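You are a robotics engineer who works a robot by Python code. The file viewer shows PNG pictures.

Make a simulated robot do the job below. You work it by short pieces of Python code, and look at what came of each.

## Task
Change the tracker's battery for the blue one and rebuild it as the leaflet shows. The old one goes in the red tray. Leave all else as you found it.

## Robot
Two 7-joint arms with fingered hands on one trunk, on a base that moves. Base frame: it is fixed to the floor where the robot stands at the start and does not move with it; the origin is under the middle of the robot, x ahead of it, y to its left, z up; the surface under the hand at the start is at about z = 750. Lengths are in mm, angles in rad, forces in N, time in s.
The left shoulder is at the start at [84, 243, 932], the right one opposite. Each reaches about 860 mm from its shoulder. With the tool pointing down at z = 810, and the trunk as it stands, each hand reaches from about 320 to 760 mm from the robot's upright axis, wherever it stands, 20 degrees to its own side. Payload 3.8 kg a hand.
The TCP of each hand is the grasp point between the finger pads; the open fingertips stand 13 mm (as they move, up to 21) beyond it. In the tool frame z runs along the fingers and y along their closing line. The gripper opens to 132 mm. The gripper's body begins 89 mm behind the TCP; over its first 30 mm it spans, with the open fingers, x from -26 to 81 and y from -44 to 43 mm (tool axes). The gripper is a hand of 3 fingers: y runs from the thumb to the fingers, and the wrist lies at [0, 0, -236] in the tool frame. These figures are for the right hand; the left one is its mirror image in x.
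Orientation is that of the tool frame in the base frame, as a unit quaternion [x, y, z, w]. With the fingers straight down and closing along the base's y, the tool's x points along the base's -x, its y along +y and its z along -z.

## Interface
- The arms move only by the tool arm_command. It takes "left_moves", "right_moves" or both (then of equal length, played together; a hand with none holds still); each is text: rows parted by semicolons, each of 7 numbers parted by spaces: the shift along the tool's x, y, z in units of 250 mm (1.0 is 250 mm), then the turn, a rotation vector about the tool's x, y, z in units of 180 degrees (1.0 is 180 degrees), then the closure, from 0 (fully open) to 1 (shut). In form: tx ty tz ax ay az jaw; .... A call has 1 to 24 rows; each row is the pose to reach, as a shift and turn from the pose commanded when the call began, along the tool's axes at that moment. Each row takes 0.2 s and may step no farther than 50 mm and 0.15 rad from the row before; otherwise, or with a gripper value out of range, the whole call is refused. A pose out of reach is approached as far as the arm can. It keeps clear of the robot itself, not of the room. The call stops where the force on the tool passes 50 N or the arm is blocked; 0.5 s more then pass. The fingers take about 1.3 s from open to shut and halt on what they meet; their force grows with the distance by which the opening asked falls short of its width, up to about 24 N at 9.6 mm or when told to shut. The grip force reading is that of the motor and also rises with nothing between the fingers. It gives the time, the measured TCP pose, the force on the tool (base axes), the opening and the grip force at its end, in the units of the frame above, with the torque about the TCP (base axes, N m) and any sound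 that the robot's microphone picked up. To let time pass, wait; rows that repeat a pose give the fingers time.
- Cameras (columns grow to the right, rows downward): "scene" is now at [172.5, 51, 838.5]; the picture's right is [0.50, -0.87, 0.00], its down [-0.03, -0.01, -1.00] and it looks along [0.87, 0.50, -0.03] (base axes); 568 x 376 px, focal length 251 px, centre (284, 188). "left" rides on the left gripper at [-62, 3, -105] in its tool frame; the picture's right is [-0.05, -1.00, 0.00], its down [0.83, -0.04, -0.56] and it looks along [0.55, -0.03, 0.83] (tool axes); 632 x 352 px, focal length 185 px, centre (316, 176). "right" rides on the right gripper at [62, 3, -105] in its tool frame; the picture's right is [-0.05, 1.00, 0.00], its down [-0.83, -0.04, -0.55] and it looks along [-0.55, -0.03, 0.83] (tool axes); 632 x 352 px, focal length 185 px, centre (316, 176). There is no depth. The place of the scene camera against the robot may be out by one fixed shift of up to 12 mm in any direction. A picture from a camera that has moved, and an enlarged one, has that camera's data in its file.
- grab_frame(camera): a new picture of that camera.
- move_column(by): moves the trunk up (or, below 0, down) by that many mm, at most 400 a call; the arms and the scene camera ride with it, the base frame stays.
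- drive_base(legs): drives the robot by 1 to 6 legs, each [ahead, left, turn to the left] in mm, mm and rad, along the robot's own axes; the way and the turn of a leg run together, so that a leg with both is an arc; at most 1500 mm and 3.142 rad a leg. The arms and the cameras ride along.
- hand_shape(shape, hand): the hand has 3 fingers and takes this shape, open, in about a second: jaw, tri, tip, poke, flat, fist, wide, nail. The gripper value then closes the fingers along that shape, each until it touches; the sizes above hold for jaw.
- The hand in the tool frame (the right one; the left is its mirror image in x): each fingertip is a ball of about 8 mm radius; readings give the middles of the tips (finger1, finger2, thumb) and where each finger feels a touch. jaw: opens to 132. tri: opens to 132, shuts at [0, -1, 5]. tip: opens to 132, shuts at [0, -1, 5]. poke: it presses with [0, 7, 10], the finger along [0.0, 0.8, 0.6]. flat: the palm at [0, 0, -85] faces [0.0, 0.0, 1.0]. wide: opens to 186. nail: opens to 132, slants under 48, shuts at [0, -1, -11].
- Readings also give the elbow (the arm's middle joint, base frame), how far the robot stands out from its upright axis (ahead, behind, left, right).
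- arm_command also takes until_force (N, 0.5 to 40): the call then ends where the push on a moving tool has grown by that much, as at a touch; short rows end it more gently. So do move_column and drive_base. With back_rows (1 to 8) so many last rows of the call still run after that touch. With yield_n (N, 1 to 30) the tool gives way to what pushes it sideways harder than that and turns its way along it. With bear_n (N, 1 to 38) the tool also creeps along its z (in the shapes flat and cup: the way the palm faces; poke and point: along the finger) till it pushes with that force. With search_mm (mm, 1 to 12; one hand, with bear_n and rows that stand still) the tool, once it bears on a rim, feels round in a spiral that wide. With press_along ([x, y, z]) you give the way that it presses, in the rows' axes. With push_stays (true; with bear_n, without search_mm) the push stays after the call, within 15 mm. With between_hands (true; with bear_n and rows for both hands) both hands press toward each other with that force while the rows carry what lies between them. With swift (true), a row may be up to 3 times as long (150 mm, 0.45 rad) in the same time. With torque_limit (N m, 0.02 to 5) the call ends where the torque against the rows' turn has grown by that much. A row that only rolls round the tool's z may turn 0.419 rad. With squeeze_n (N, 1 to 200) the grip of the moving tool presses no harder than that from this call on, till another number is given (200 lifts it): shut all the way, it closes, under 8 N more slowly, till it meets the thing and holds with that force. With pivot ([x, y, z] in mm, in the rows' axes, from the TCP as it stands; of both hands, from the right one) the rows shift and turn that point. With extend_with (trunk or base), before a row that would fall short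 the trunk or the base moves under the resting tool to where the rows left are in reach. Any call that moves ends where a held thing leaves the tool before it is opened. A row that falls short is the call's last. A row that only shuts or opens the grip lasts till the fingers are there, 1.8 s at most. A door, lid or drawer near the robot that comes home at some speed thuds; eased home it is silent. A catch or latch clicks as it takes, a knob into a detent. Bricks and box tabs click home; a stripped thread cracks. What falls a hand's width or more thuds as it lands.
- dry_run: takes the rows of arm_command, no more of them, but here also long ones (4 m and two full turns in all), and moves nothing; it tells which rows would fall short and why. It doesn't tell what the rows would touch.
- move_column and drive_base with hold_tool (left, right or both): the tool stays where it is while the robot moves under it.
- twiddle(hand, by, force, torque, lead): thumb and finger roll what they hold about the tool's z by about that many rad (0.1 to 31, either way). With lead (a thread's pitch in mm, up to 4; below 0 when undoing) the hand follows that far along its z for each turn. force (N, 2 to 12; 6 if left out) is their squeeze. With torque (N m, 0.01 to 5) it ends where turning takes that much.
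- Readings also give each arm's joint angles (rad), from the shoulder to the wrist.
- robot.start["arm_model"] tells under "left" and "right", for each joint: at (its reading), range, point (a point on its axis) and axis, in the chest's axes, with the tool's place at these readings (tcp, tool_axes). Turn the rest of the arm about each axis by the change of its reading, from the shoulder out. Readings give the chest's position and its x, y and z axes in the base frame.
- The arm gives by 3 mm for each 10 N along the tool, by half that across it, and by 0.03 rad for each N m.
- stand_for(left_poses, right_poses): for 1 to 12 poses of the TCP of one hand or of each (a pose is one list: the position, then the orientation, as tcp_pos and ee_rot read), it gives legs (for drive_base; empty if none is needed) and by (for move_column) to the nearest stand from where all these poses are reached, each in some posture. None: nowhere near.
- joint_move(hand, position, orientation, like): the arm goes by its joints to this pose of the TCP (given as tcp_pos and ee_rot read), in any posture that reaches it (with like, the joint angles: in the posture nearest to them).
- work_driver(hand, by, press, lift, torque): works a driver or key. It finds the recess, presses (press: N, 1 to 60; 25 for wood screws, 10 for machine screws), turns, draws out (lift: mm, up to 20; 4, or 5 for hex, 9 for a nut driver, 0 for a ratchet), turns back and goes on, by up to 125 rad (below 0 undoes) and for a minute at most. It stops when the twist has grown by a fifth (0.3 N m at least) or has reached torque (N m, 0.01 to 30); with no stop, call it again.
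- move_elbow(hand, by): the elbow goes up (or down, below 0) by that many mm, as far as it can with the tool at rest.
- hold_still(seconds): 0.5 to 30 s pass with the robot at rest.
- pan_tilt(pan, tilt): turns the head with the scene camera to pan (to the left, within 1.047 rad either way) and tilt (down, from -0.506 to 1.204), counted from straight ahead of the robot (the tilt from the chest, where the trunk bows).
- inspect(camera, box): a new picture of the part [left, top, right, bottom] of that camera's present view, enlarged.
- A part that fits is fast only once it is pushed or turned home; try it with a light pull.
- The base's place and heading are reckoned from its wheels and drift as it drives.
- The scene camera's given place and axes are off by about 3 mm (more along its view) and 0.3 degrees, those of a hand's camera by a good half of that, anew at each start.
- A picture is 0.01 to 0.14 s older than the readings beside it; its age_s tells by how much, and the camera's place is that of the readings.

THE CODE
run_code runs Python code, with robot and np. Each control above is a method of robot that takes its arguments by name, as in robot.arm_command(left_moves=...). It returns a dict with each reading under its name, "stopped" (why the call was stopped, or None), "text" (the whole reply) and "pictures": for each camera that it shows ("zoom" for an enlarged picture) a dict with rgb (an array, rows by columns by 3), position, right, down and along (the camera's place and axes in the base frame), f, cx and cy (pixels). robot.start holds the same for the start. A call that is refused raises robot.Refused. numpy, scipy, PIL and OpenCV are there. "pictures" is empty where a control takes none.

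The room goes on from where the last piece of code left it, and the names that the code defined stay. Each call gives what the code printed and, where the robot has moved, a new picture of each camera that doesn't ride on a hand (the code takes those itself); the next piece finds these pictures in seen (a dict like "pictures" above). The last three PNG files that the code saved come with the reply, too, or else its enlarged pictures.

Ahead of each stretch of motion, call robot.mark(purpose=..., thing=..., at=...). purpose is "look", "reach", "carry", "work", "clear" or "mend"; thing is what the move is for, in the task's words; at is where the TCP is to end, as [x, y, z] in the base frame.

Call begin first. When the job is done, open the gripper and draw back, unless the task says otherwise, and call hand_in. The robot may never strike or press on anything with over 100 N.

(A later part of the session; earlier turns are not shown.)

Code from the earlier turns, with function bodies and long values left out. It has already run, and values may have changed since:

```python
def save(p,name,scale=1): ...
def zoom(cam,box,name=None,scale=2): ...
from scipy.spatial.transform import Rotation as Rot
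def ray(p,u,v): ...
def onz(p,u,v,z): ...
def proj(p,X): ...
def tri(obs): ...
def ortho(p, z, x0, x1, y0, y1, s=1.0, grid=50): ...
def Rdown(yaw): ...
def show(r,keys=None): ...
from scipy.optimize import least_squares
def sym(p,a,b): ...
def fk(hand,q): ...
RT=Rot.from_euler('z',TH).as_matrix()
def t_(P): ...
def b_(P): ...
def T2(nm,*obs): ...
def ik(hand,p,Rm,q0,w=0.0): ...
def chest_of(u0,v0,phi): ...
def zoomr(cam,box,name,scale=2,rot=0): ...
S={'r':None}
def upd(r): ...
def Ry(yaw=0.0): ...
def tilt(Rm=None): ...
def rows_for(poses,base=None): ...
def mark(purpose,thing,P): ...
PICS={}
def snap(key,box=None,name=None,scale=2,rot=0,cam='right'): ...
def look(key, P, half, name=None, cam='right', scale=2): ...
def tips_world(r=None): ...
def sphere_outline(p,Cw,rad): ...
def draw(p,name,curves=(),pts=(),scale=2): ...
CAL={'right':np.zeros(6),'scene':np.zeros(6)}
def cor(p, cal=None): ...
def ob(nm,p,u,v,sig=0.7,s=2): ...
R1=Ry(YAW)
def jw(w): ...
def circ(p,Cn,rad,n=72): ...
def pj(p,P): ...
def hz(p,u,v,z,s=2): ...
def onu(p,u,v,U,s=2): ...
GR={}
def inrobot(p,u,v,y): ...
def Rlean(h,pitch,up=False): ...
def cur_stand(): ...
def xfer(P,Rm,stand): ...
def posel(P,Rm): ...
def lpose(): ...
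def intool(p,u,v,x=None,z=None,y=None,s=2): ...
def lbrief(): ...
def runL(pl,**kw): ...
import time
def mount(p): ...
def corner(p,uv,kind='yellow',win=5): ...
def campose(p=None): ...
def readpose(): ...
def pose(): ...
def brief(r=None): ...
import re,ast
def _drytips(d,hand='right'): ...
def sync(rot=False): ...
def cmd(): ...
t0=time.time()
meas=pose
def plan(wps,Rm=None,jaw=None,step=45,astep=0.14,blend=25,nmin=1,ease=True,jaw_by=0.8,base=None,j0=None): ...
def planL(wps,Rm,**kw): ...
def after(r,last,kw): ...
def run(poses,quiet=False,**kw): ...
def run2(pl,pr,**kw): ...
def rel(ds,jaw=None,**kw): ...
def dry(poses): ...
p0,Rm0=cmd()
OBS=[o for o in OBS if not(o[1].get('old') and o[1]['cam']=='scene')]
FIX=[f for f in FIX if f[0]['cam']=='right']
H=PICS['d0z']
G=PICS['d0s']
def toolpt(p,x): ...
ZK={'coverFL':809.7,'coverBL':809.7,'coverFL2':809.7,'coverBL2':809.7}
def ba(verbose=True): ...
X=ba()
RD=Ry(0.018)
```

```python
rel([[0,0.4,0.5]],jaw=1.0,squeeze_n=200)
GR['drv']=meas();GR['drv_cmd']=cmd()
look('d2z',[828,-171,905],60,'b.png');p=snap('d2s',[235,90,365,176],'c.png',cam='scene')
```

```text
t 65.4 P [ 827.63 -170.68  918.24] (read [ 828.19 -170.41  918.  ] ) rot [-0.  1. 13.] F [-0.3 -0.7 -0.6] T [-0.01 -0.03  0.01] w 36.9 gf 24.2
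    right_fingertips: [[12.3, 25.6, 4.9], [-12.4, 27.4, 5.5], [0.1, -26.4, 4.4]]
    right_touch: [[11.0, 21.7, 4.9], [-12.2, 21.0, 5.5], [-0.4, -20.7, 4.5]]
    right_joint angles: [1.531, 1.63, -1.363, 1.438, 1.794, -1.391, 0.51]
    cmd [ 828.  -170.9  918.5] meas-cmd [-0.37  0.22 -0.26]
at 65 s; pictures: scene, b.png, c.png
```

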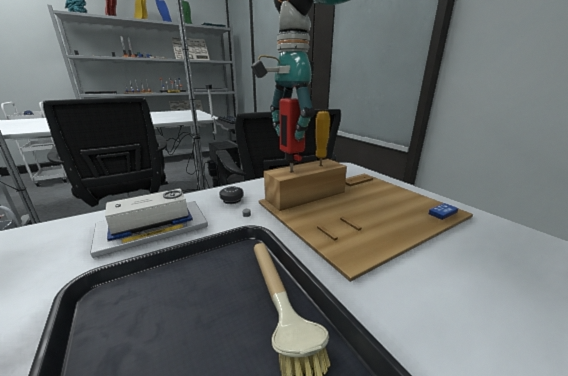

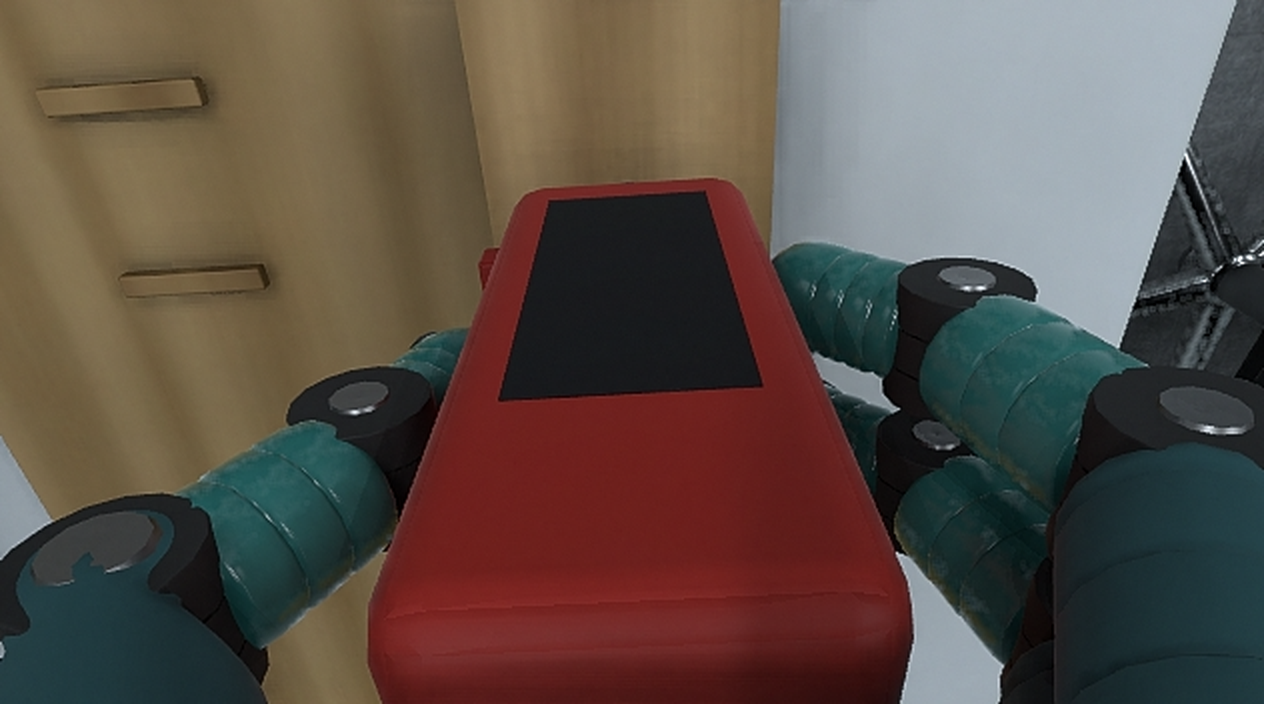

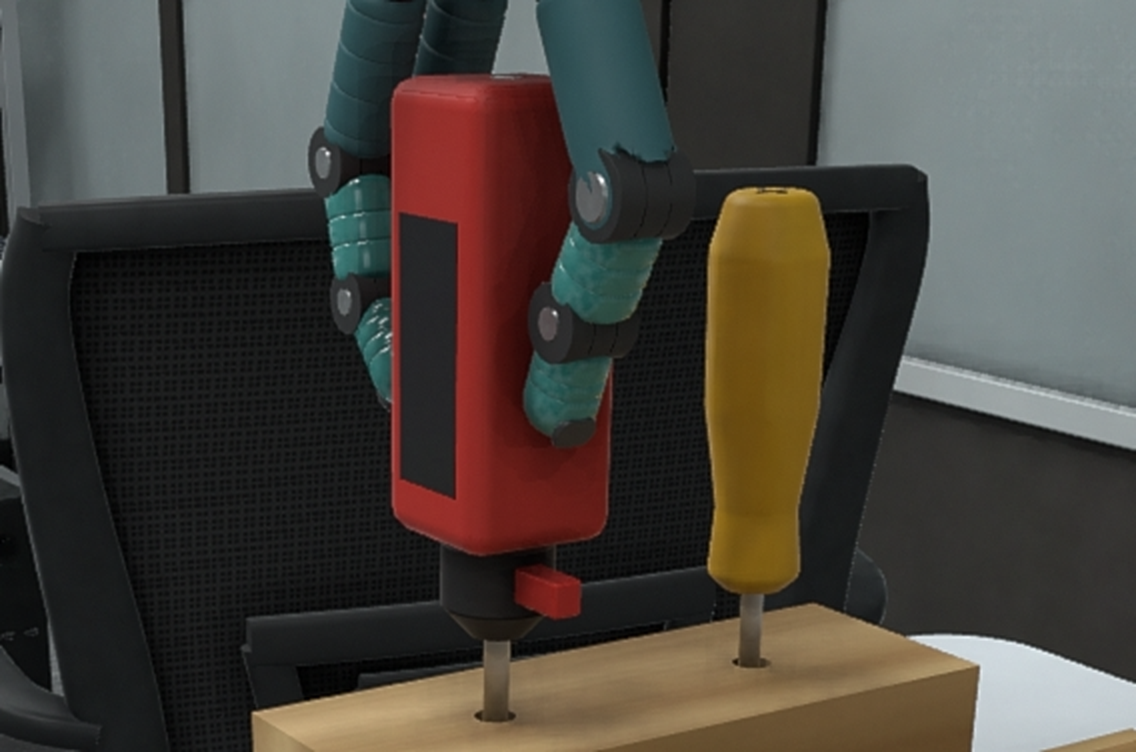

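```python
mark('carry','electric driver, to the right screw',[871,78,985])
pl=plan([[828,-170.9,1012],[871,77.7,1008]],RD,1.0,blend=14,step=38)
run(pl)
snap('d3',None,'a.png');look('d3z',[871.5,77.7,835],30,'b.png');p=snap('d3s',[120,130,240,210],'c.png',cam='scene')
```

```text
t 68.2 P [ 869.3    77.83 1009.3 ] (read [ 869.36   77.64 1008.9 ] ) rot [-2.  2. 21.] F [ 0.6  0.2 -2.6] T [0.03 0.02 0.01] w 36.9 gf 24.6
    right_fingertips: [[12.3, 25.6, 4.9], [-12.5, 26.3, 5.7], [0.1, -26.4, 4.4]]
    right_touch: [[11.2, 20.4, 5.3], [-11.6, 20.8, 4.7], [0.9, -21.2, 5.1]]
    right_joint angles: [1.873, 1.04, -1.34, 1.065, 1.726, -1.665, 0.794]
    cmd [ 871.    77.7 1008. ] meas-cmd [-1.7   0.13  1.3 ]
at 68 s; pictures: scene, a.png, b.png, c.png
```

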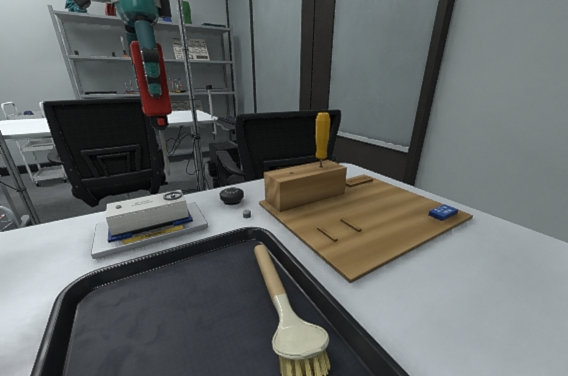

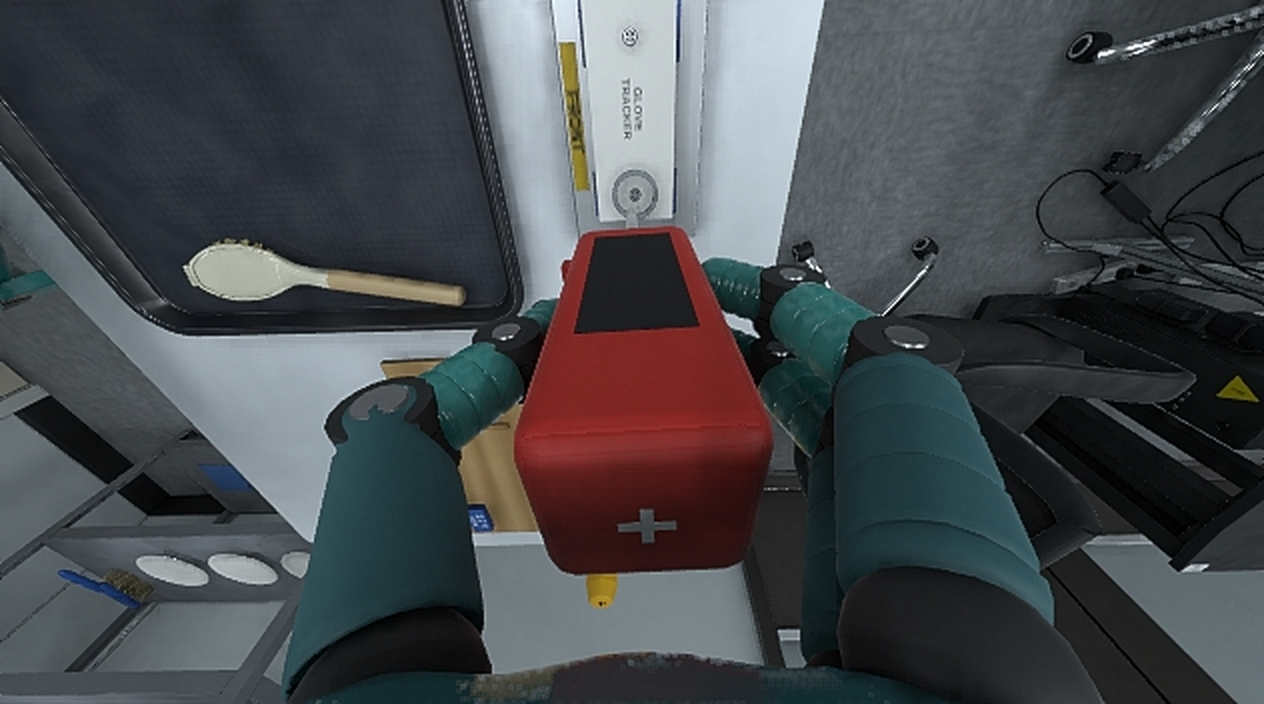

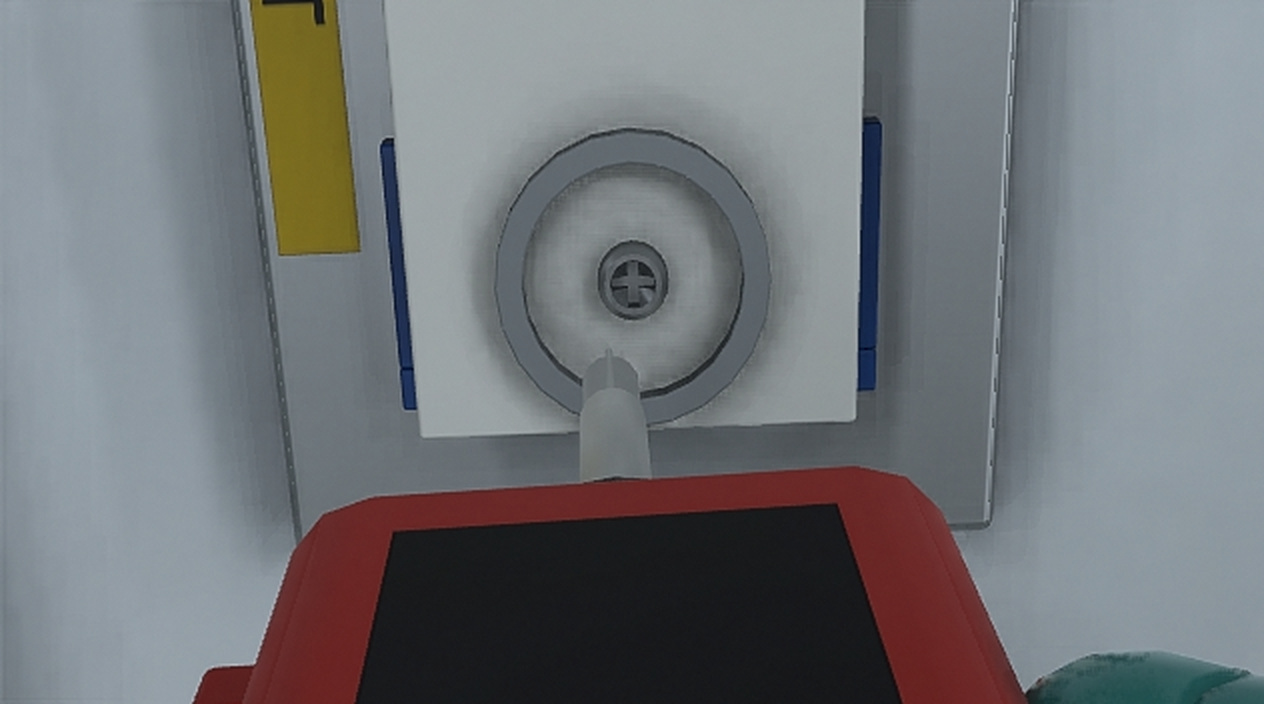

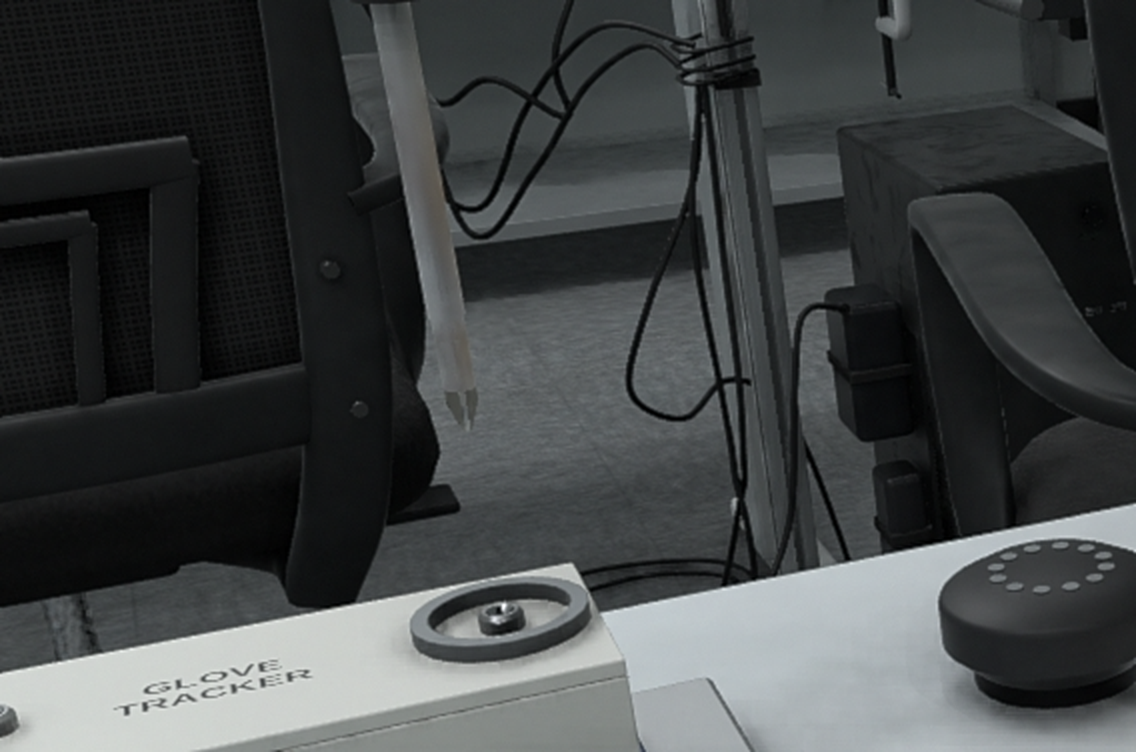

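```python
def T3(*obs):
    Xw,e=tri([(cor(p),u/2,v/2) for p,u,v in obs]);return t_(Xw),e
tip,e=T3((PICS['d3z'],609,356),(PICS['d3s'],467,431));scr,e2=T3((PICS['d3z'],633,284),(PICS['d3s'],501,608));print(tip,e,scr,e2)
P,Rm=meas();TIP=Rm.inv().apply(tip-P);print('tip in tool',TIP,'with camera pose',campose()[1].inv().apply(tip-campose()[0]))
print(intool(PICS['d3'],647,525,z=-70))
for k in ('d2z',):
    print([intool(PICS[k],u,v,x=21).round(1) for u,v in ((548,201),(706,191),(499,401),(762,386))])
print([intool(PICS['d3z'],u,v,x=21).round(1) for u,v in ((394,532),(837,504))],[intool(PICS['d3'],u,v,x=21).round(1) for u,v in ((575,332),(699,326))])
```

```text
[867.65  78.74 856.25] [0.58, 0.58] [870.64  78.2  815.57] [0.52, 0.52]
tip in tool [  1.22  -1.28 153.05] with camera pose [  0.7   -1.21 153.44]
[  1.1    1.08 -70.  ]
[array([ 21. , -14.2,  23.8]), array([21. , 11.8, 24.7]), array([ 21. , -13.8, -40.1]), array([ 21. ,  11.6, -39.6])]
[array([ 21. , -13.3,  26.7]), array([21. , 13.1, 27.9])] [array([ 21. , -12.2, -39.1]), array([ 21. ,  13.5, -38.9])]
at 68 s; pictures: none, as the robot has not moved
```

```python
mark('reach','right screw',[872.4,77.3,974])
run(plan([[872.4,77.3,974]],RD,1.0,step=14))
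look('d4z',[871.5,77.7,818],22,'b.png');p=look('d4s',[871.5,77.7,825],22,'c.png',cam='scene')
```

```text
t 69.5 P [872.63  78.12 973.7 ] (read [871.95  78.26 974.3 ] ) rot [-0.  1. 21.] F [-0.2 -0.5 -2.6] T [ 0.02 -0.01 -0.04] w 36.9 gf 23.9
    right_fingertips: [[12.3, 25.6, 4.9], [-12.5, 26.3, 5.7], [0.1, -26.4, 4.4]]
    right_touch: [[11.3, 21.5, 5.6], [-12.7, 21.6, 5.4], [0.2, -20.8, 3.8]]
    right_joint angles: [1.81, 1.033, -1.339, 1.086, 1.703, -1.606, 0.803]
    cmd [872.4  77.3 974. ] meas-cmd [ 0.23  0.82 -0.3 ]
at 69 s; pictures: scene, b.png, c.png
```

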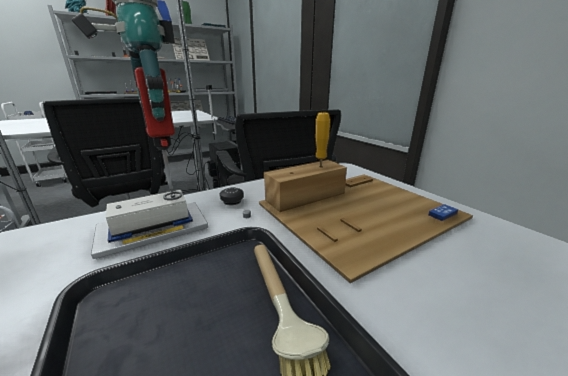

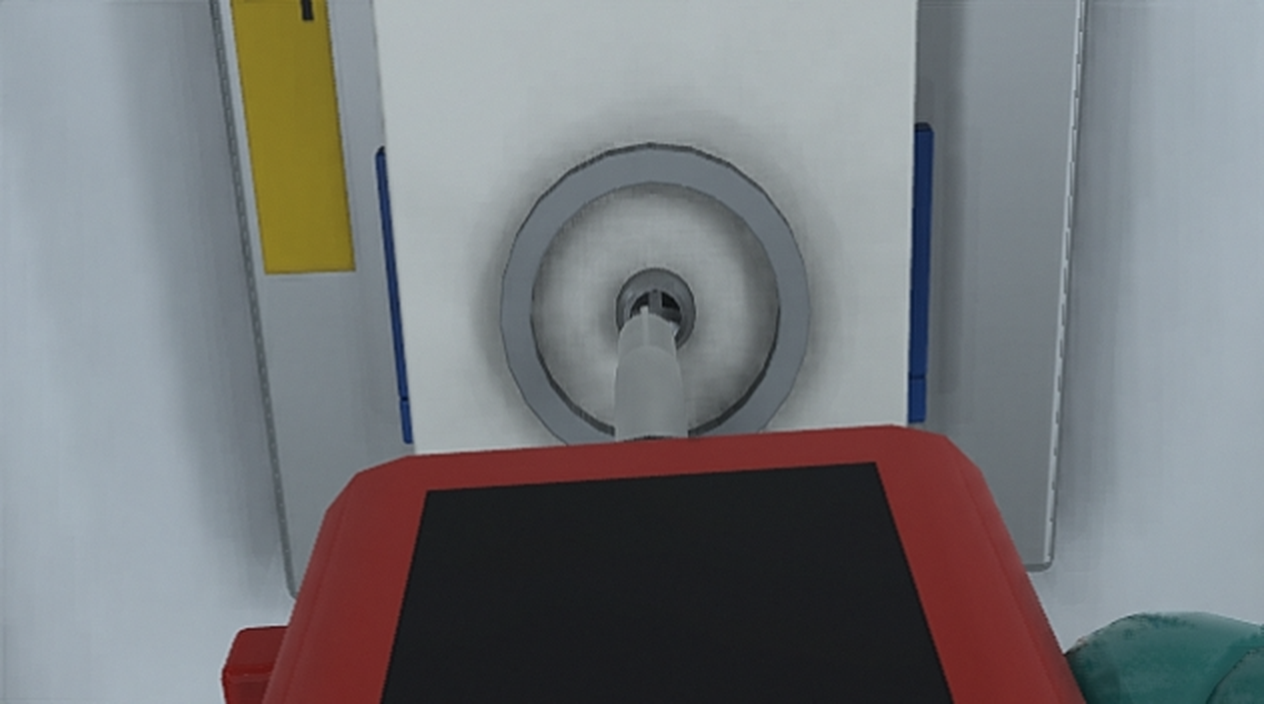

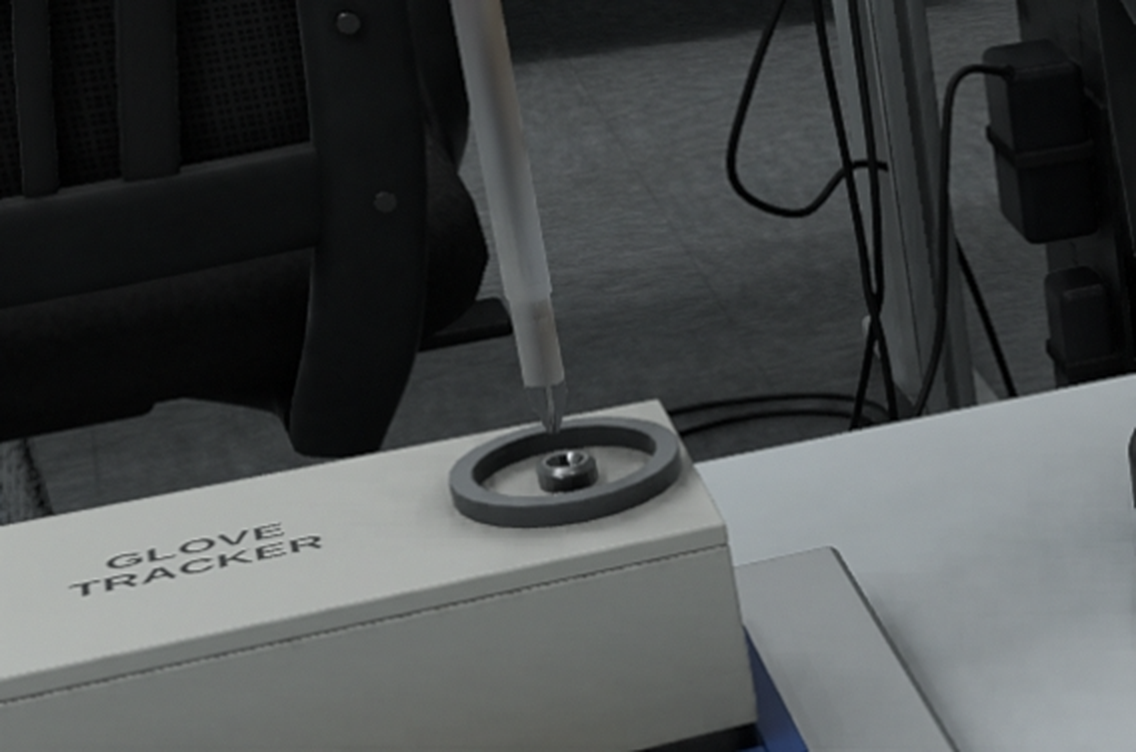

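```python
rel([[1.1,-1.1,0.5]],quiet=True)
mark('work','right screw, undone',cmd()[0])
def wd(**kw):
    r=upd(robot.work_driver(hand='right',**kw));sync(True);brief();print('    cmd',cmd()[0],tilt(cmd()[1])*1000);return r
r=wd(by=-100,press=10)
look('d5z',[871.5,77.7,818],22,'b.png');p=look('d5s',[871.5,77.7,825],22,'c.png',cam='scene')
```

```text
Traceback (most recent call last):
  File "code62", line 6, in <module>
    r=wd(by=-100,press=10)
  File "code62", line 5, in wd
    r=upd(robot.work_driver(hand='right',**kw));sync(True);brief();print('    cmd',cmd()[0],tilt(cmd()[1])*1000);return r
          ~~~~~~~~~~~~~~~~~^^^^^^^^^^^^^^^^^^^
Refused: null is not a number from 0 to 20
at 70 s; pictures: scene
```

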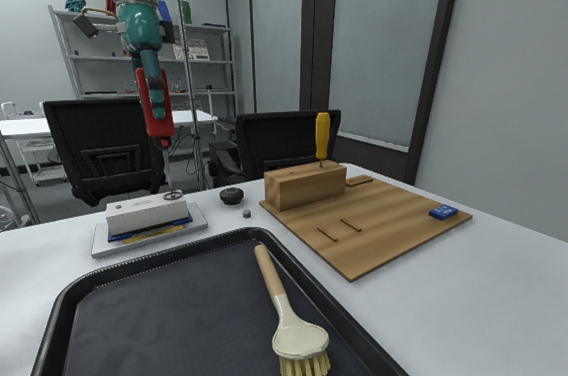

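```python
r=wd(by=-100,press=10,lift=4)
look('d5z',[871.5,77.7,818],22,'b.png');p=look('d5s',[871.5,77.7,825],22,'c.png',cam='scene')
```

```text
t 92.9 P [871.44  80.11 965.29] (read [871.53  80.56 965.6 ] ) rot [-2. -7. 39.] F [-0.6  0.4 -5.9] T [-0.03  0.02  0.19] w 37.7 gf 24.0
    right_fingertips: [[12.3, 25.6, 4.9], [-11.8, 26.7, 4.1], [-0.5, -26.4, 3.0]]
    right_touch: [[11.2, 21.4, 5.5], [-12.3, 22.0, 4.9], [-0.1, -20.7, 2.5]]
    right_joint angles: [1.787, 1.03, -1.319, 1.101, 1.681, -1.593, 0.798]
    turned: 0.0
    stopped: it comes no further out
    cmd [871.18  79.13 965.59] [ -0.96 -10.    39.04]
at 93 s; pictures: scene, b.png, c.png
```

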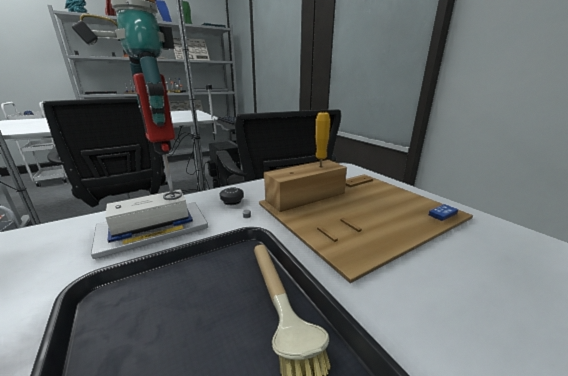

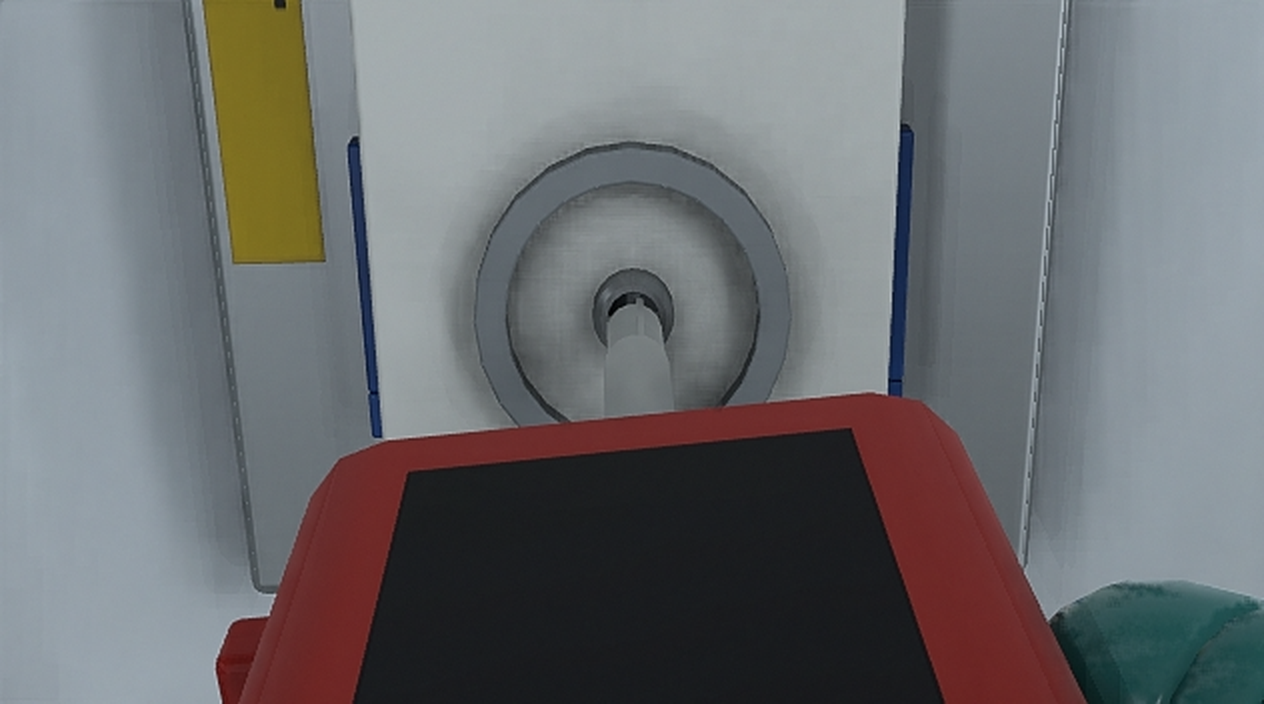

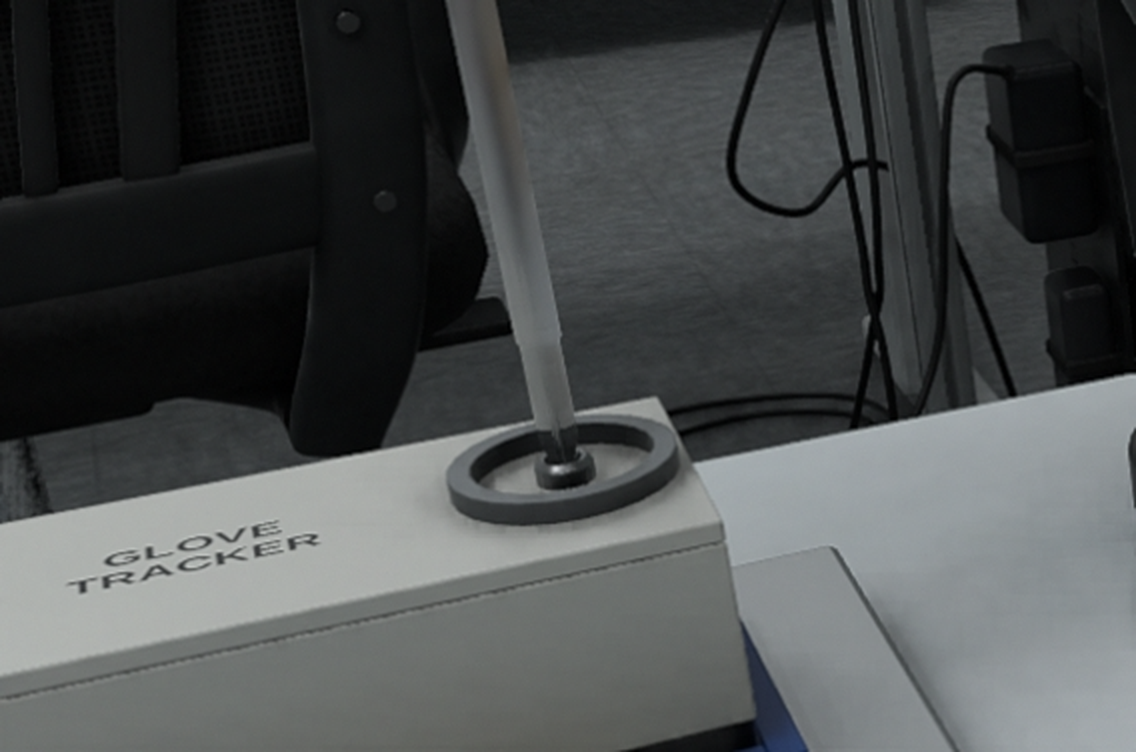

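```python
mark('clear','electric driver, out of the screw',cmd()[0]+[0,0,10])
p0,Rm0=cmd();Rz=Rot.from_euler('z',0.045)*Rm0
run([(p0+[0,0,-0.7],Rot.from_euler('z',0.025)*Rm0,1.0),(p0+[0,0,-0.7],Rz,1.0)])
run([(p0+[0,0,1],Rz,1.0),(p0+[0,0,3],Rz,1.0),(p0+[0,0,7],Rz,1.0)])
look('d6z',[871.5,77.7,818],22,'b.png');p=look('d6s',[860,100,800],35,'c.png',cam='scene')
```

```text
t 93.6 P [872.61  78.64 964.46] (read [871.99  78.67 965.6 ] ) rot [ 1. -6. 82.] F [-0.2  0.4 -1.7] T [-0.01  0.08  0.09] w 37.7 gf 23.9
    right_fingertips: [[12.3, 25.6, 4.9], [-11.8, 26.7, 4.1], [-0.5, -26.4, 3.0]]
    right_touch: [[10.8, 20.3, 4.1], [-11.8, 22.9, 4.6], [0.4, -21.6, 3.0]]
    right_joint angles: [1.784, 1.028, -1.316, 1.093, 1.679, -1.595, 0.749]
    cmd [871.18  79.13 964.89] meas-cmd [ 1.43 -0.5  -0.43]
t 94.5 P [871.23  80.22 972.23] (read [870.63  80.15 972.7 ] ) rot [ 1. -5. 82.] F [ 0.1  0.3 -4.7] T [0.02 0.09 0.09] w 37.6 gf 24.0
    right_fingertips: [[12.3, 25.6, 4.9], [-11.8, 26.7, 4.1], [-0.5, -26.4, 3.0]]
    right_touch: [[11.2, 21.4, 4.0], [-12.1, 22.5, 4.6], [-0.2, -20.7, 2.7]]
    right_joint angles: [1.794, 1.03, -1.311, 1.094, 1.681, -1.609, 0.752]
    cmd [871.18  79.13 972.59] meas-cmd [ 0.04  1.09 -0.37]
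at 95 s; pictures: scene, b.png, c.png
```

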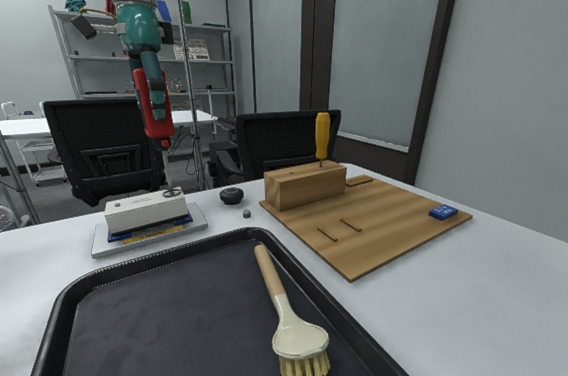

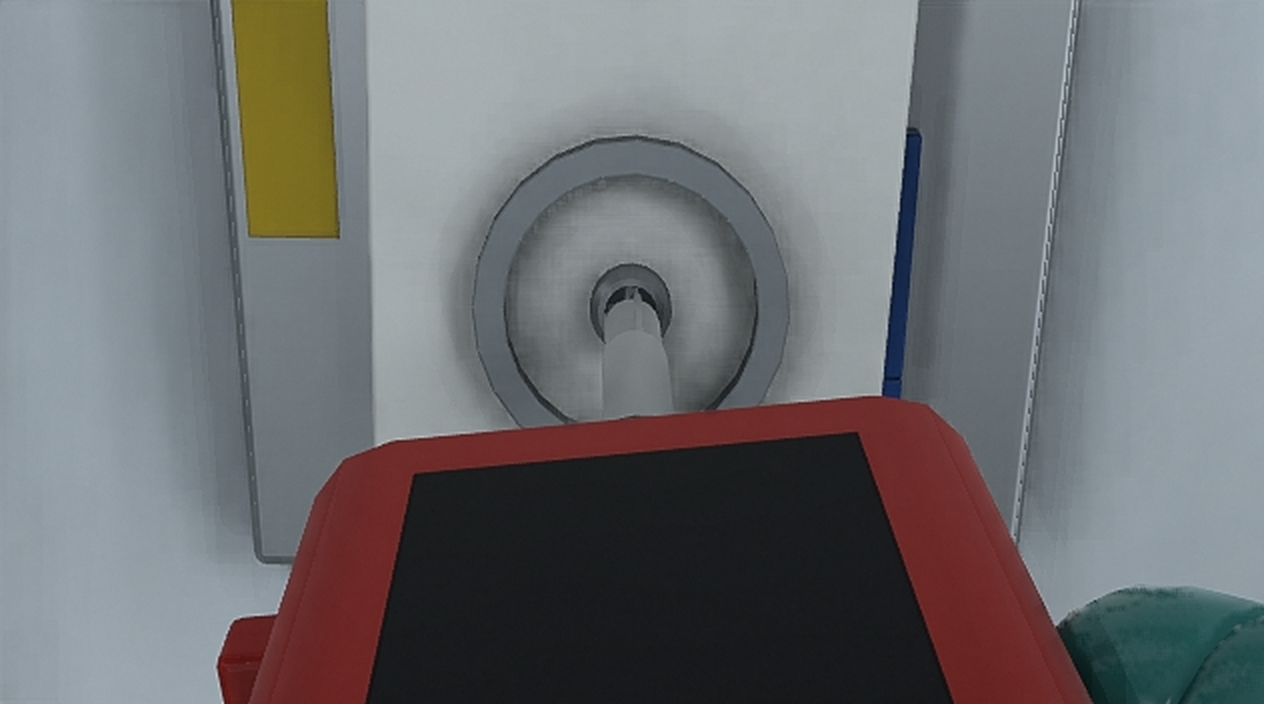

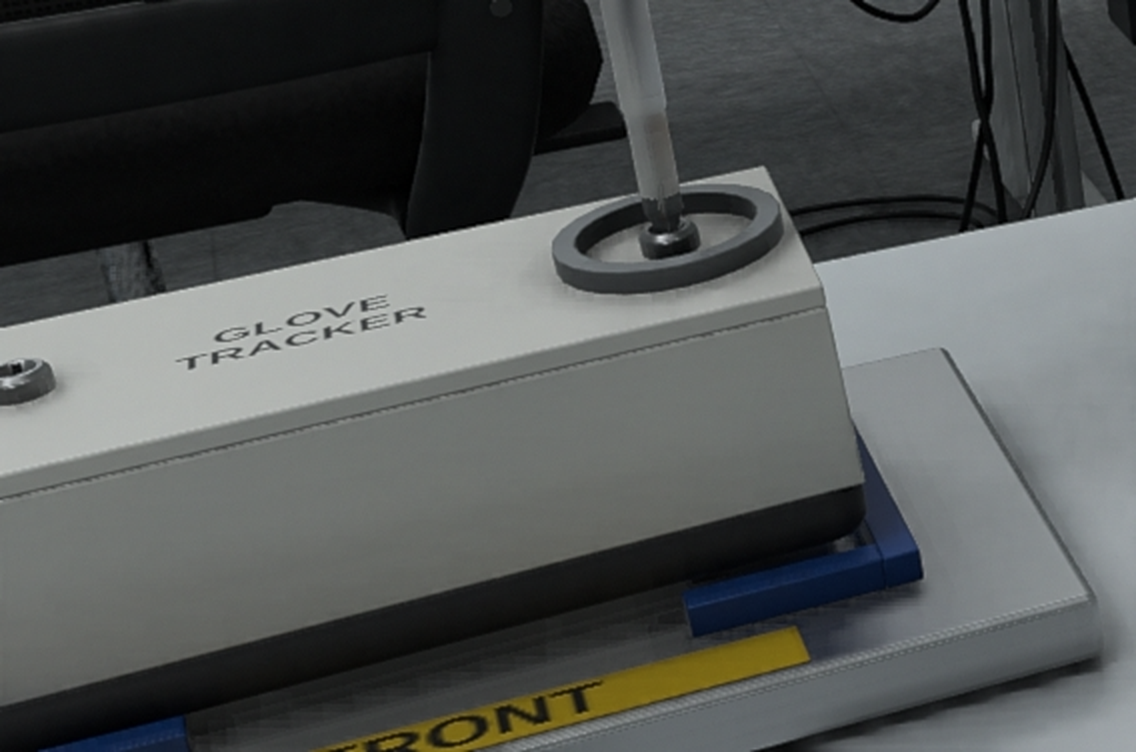

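```python
mark('mend','tracker, set back in its jig',cmd()[0]+[0,0,-7])
p0,Rm0=cmd()
run([(p0+[0,0,-2.5],Rot.from_euler('z',0.015)*Rm0,1.0),(p0+[0,-0.3,-5],Rot.from_euler('z',0.03)*Rm0,1.0),(p0+[0,-0.5,-7.3],Rot.from_euler('z',0.045)*Rm0,1.0)],until_force=6)
r=upd(robot.hold_still(seconds=0.5));brief()
look('d7z',[871.5,77.7,818],22,'b.png');p=look('d7s',[860,120,800],45,'c.png',cam='scene')
```

```text
t 95.8 P [870.72  79.45 970.91] (read [870.28  80.07 971.4 ] ) rot [ -4.  -6. 115.] F [-0.4  0.1 -2. ] T [-0.    0.05  0.  ] w 37.6 gf 24.5
    right_fingertips: [[12.3, 25.6, 4.9], [-11.8, 26.7, 4.1], [-0.5, -26.4, 3.0]]
    right_touch: [[11.5, 21.4, 5.1], [-12.9, 22.4, 4.5], [0.1, -21.7, 2.8]]
    right_joint angles: [1.791, 1.028, -1.307, 1.098, 1.676, -1.609, 0.723]
    stopped in row 3 (right hand): the force on the tool changed by as much as was asked; the commanded pose now lies on the row's line, as far along as the tool got
    cmd [871.08  79.1  970.46] meas-cmd [-0.37  0.36  0.44]
t 96.3 P [870.77  79.33 970.9 ] (read [870.33  79.94 971.4 ] ) rot [ -4.  -6. 115.] F [-0.1 -0.4 -1.6] T [0.   0.04 0.02] w 37.6 gf 23.8
    right_mean force: [-0.83, 0.18, -1.44]
    right_fingertips: [[12.3, 25.6, 4.9], [-11.8, 26.7, 4.1], [-0.5, -26.4, 3.0]]
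    right_touch: [[11.2, 21.4, 4.5], [-12.5, 22.3, 5.6], [0.6, -21.5, 3.0]]
    right_joint angles: [1.789, 1.03, -1.307, 1.098, 1.676, -1.607, 0.723]
at 96 s; pictures: scene, b.png, c.png
```

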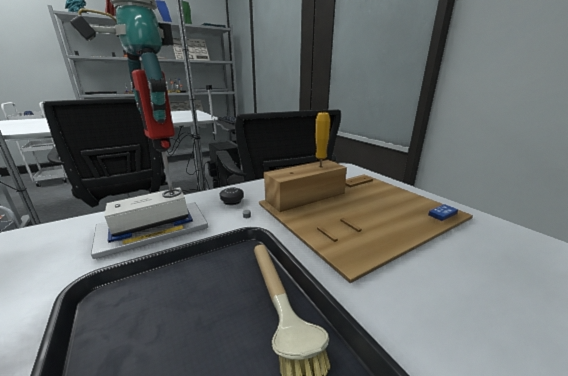

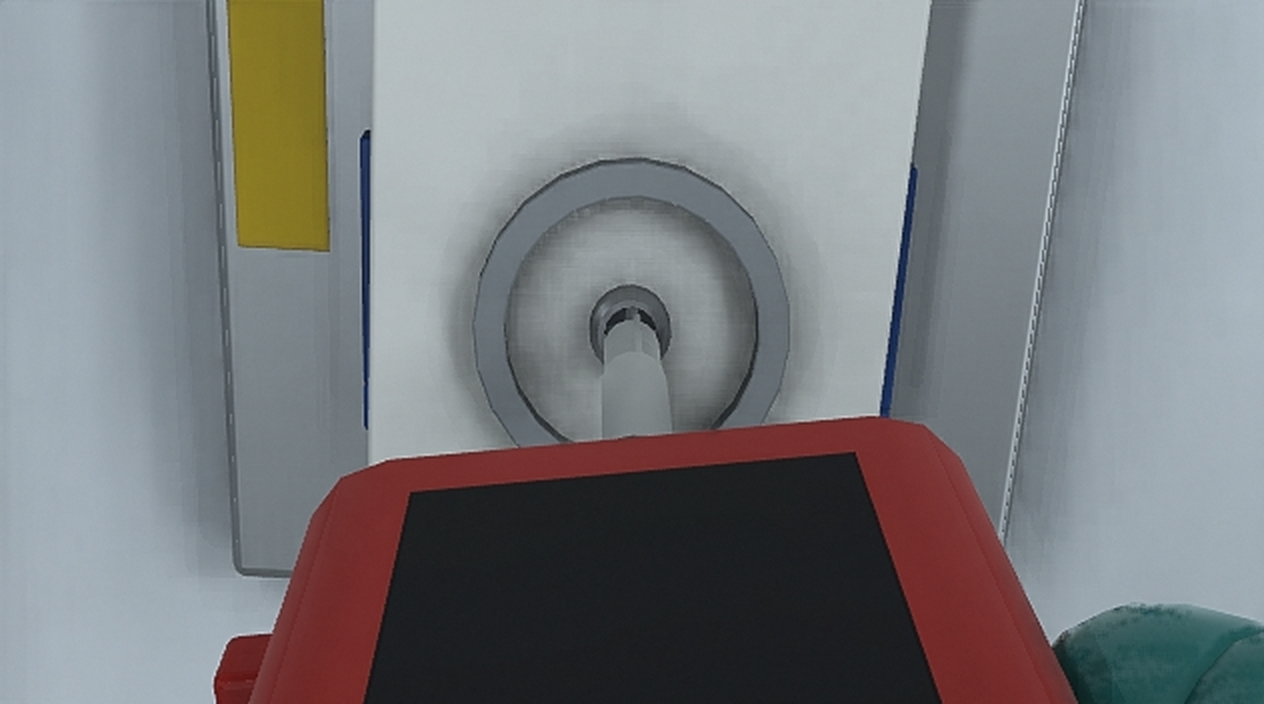

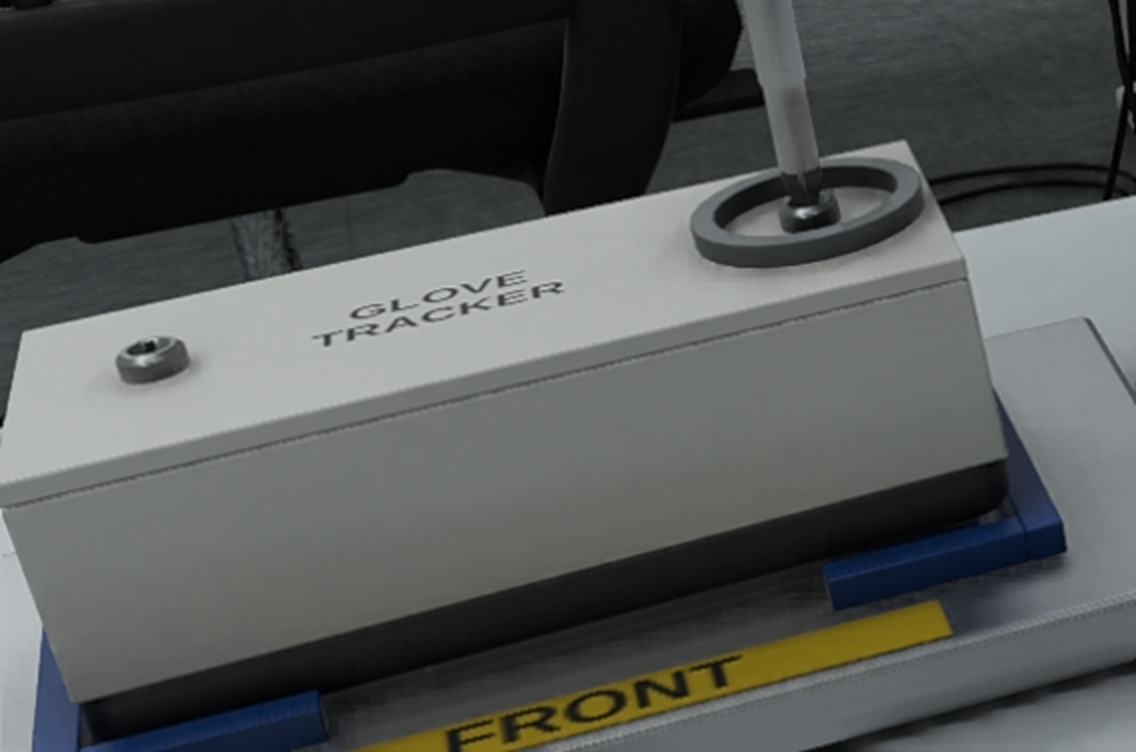

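```python
snap('d8a',[255,0,385,72],'a.png');snap('d8b',[255,55,385,127],'b.png');snap('d8s',[88,180,212,262],'c.png',cam='scene')
```

```text
at 96 s; pictures: a.png, b.png, c.png
```

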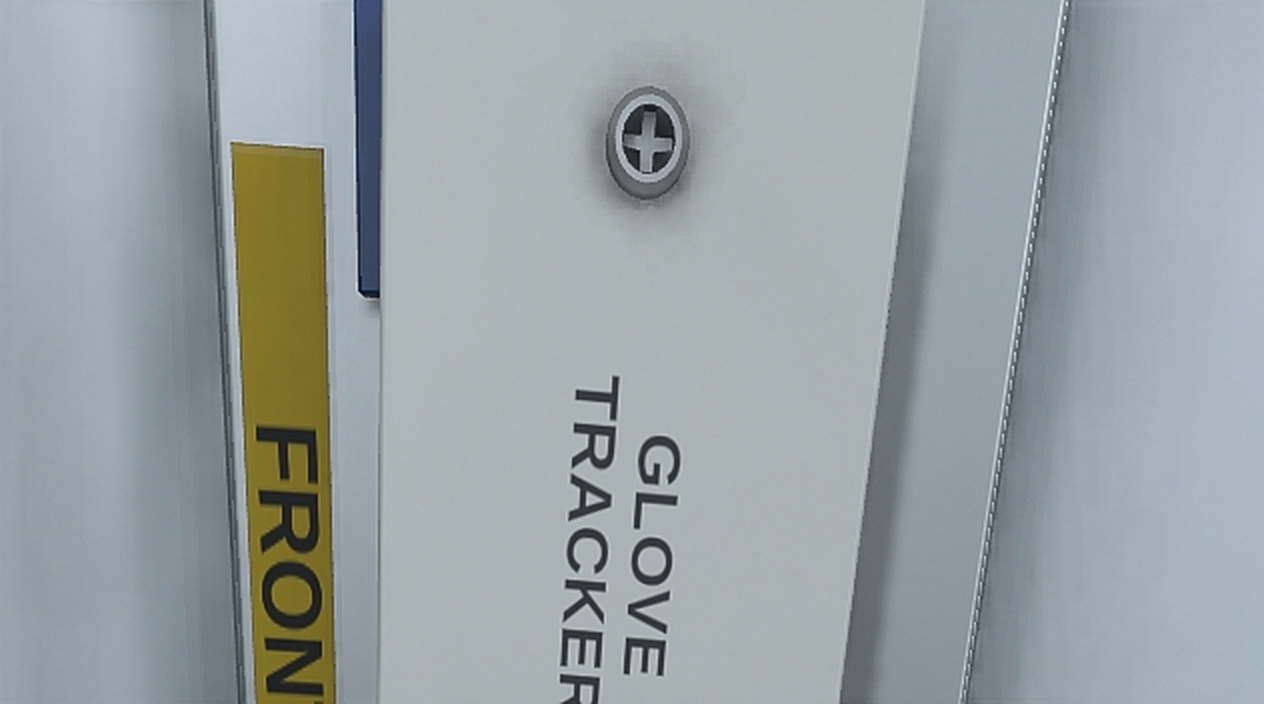

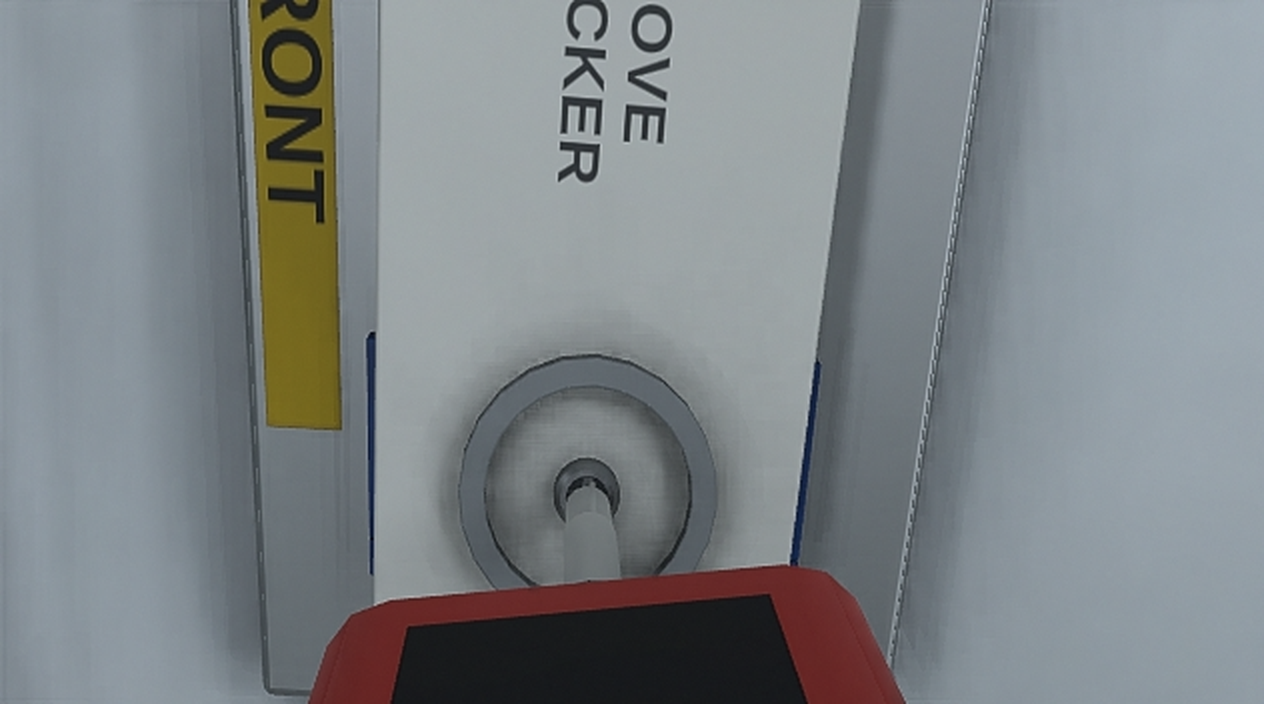

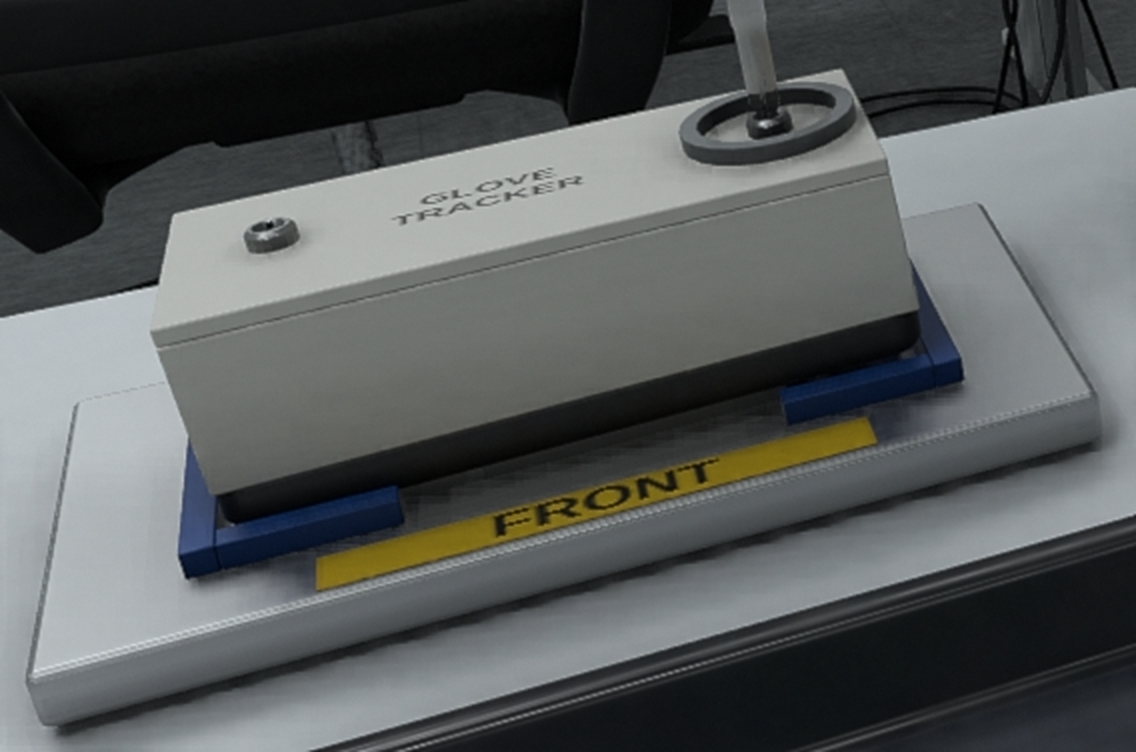

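```python
a,b,s_=PICS['d8a'],PICS['d8b'],PICS['d8s']
print('scrL',T3((a,648,143),(s_,270,226)),X['scrL'])
print('scrR',T3((b,587,497),(s_,768,118)),X['scrR'])
print('yelL1',T3((a,231,142),(s_,317,591)),X['yelL1']);print('yelR1',T3((b,267,427),(s_,877,442)),X['yelR1'])
for p_,pts in ((a,((384,2),(380,700),(925,2),(840,700))),(b,((378,2),(374,600),(858,2),(791,562)))):
    print([hz(p_,u,v,815.3)[:2].round(1) for u,v in pts])
print('jig edge front bracket',hz(a,355,2,770),hz(a,359,290,770),hz(b,367,340,770),hz(b,371,573,770),'back',hz(b,821,365,770),hz(b,800,565,770))
```

```text
scrL (array([871.39, 170.38, 816.38]), [0.63, 0.63]) [870.4  170.08 814.51]
scrR (array([870.64,  78.22, 820.11]), [0.68, 0.68]) [871.54  77.69 815.07]
yelL1 (array([818.24, 173.03, 763.95]), [0.51, 0.51]) [818.44 173.57 763.98]
yelR1 (array([819.54,  72.59, 765.08]), [0.7, 0.7]) [819.34  73.35 765.04]
[array([842.7, 179.3]), array([842.2, 114.6]), array([899.8, 183.1]), array([900.1, 118.3])]
[array([842., 132.]), array([841.3,  60.3]), array([899.7, 135.8]), array([900.1,  69.4])]
jig edge front bracket [835.15 186.15 770.  ] [835.45 157.98 770.  ] [836.18  86.7  770.  ] [836.68  51.06 770.  ] back [907.06  87.67 770.  ] [907.79  56.89 770.  ]
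at 96 s; pictures: none, as the robot has not moved
```

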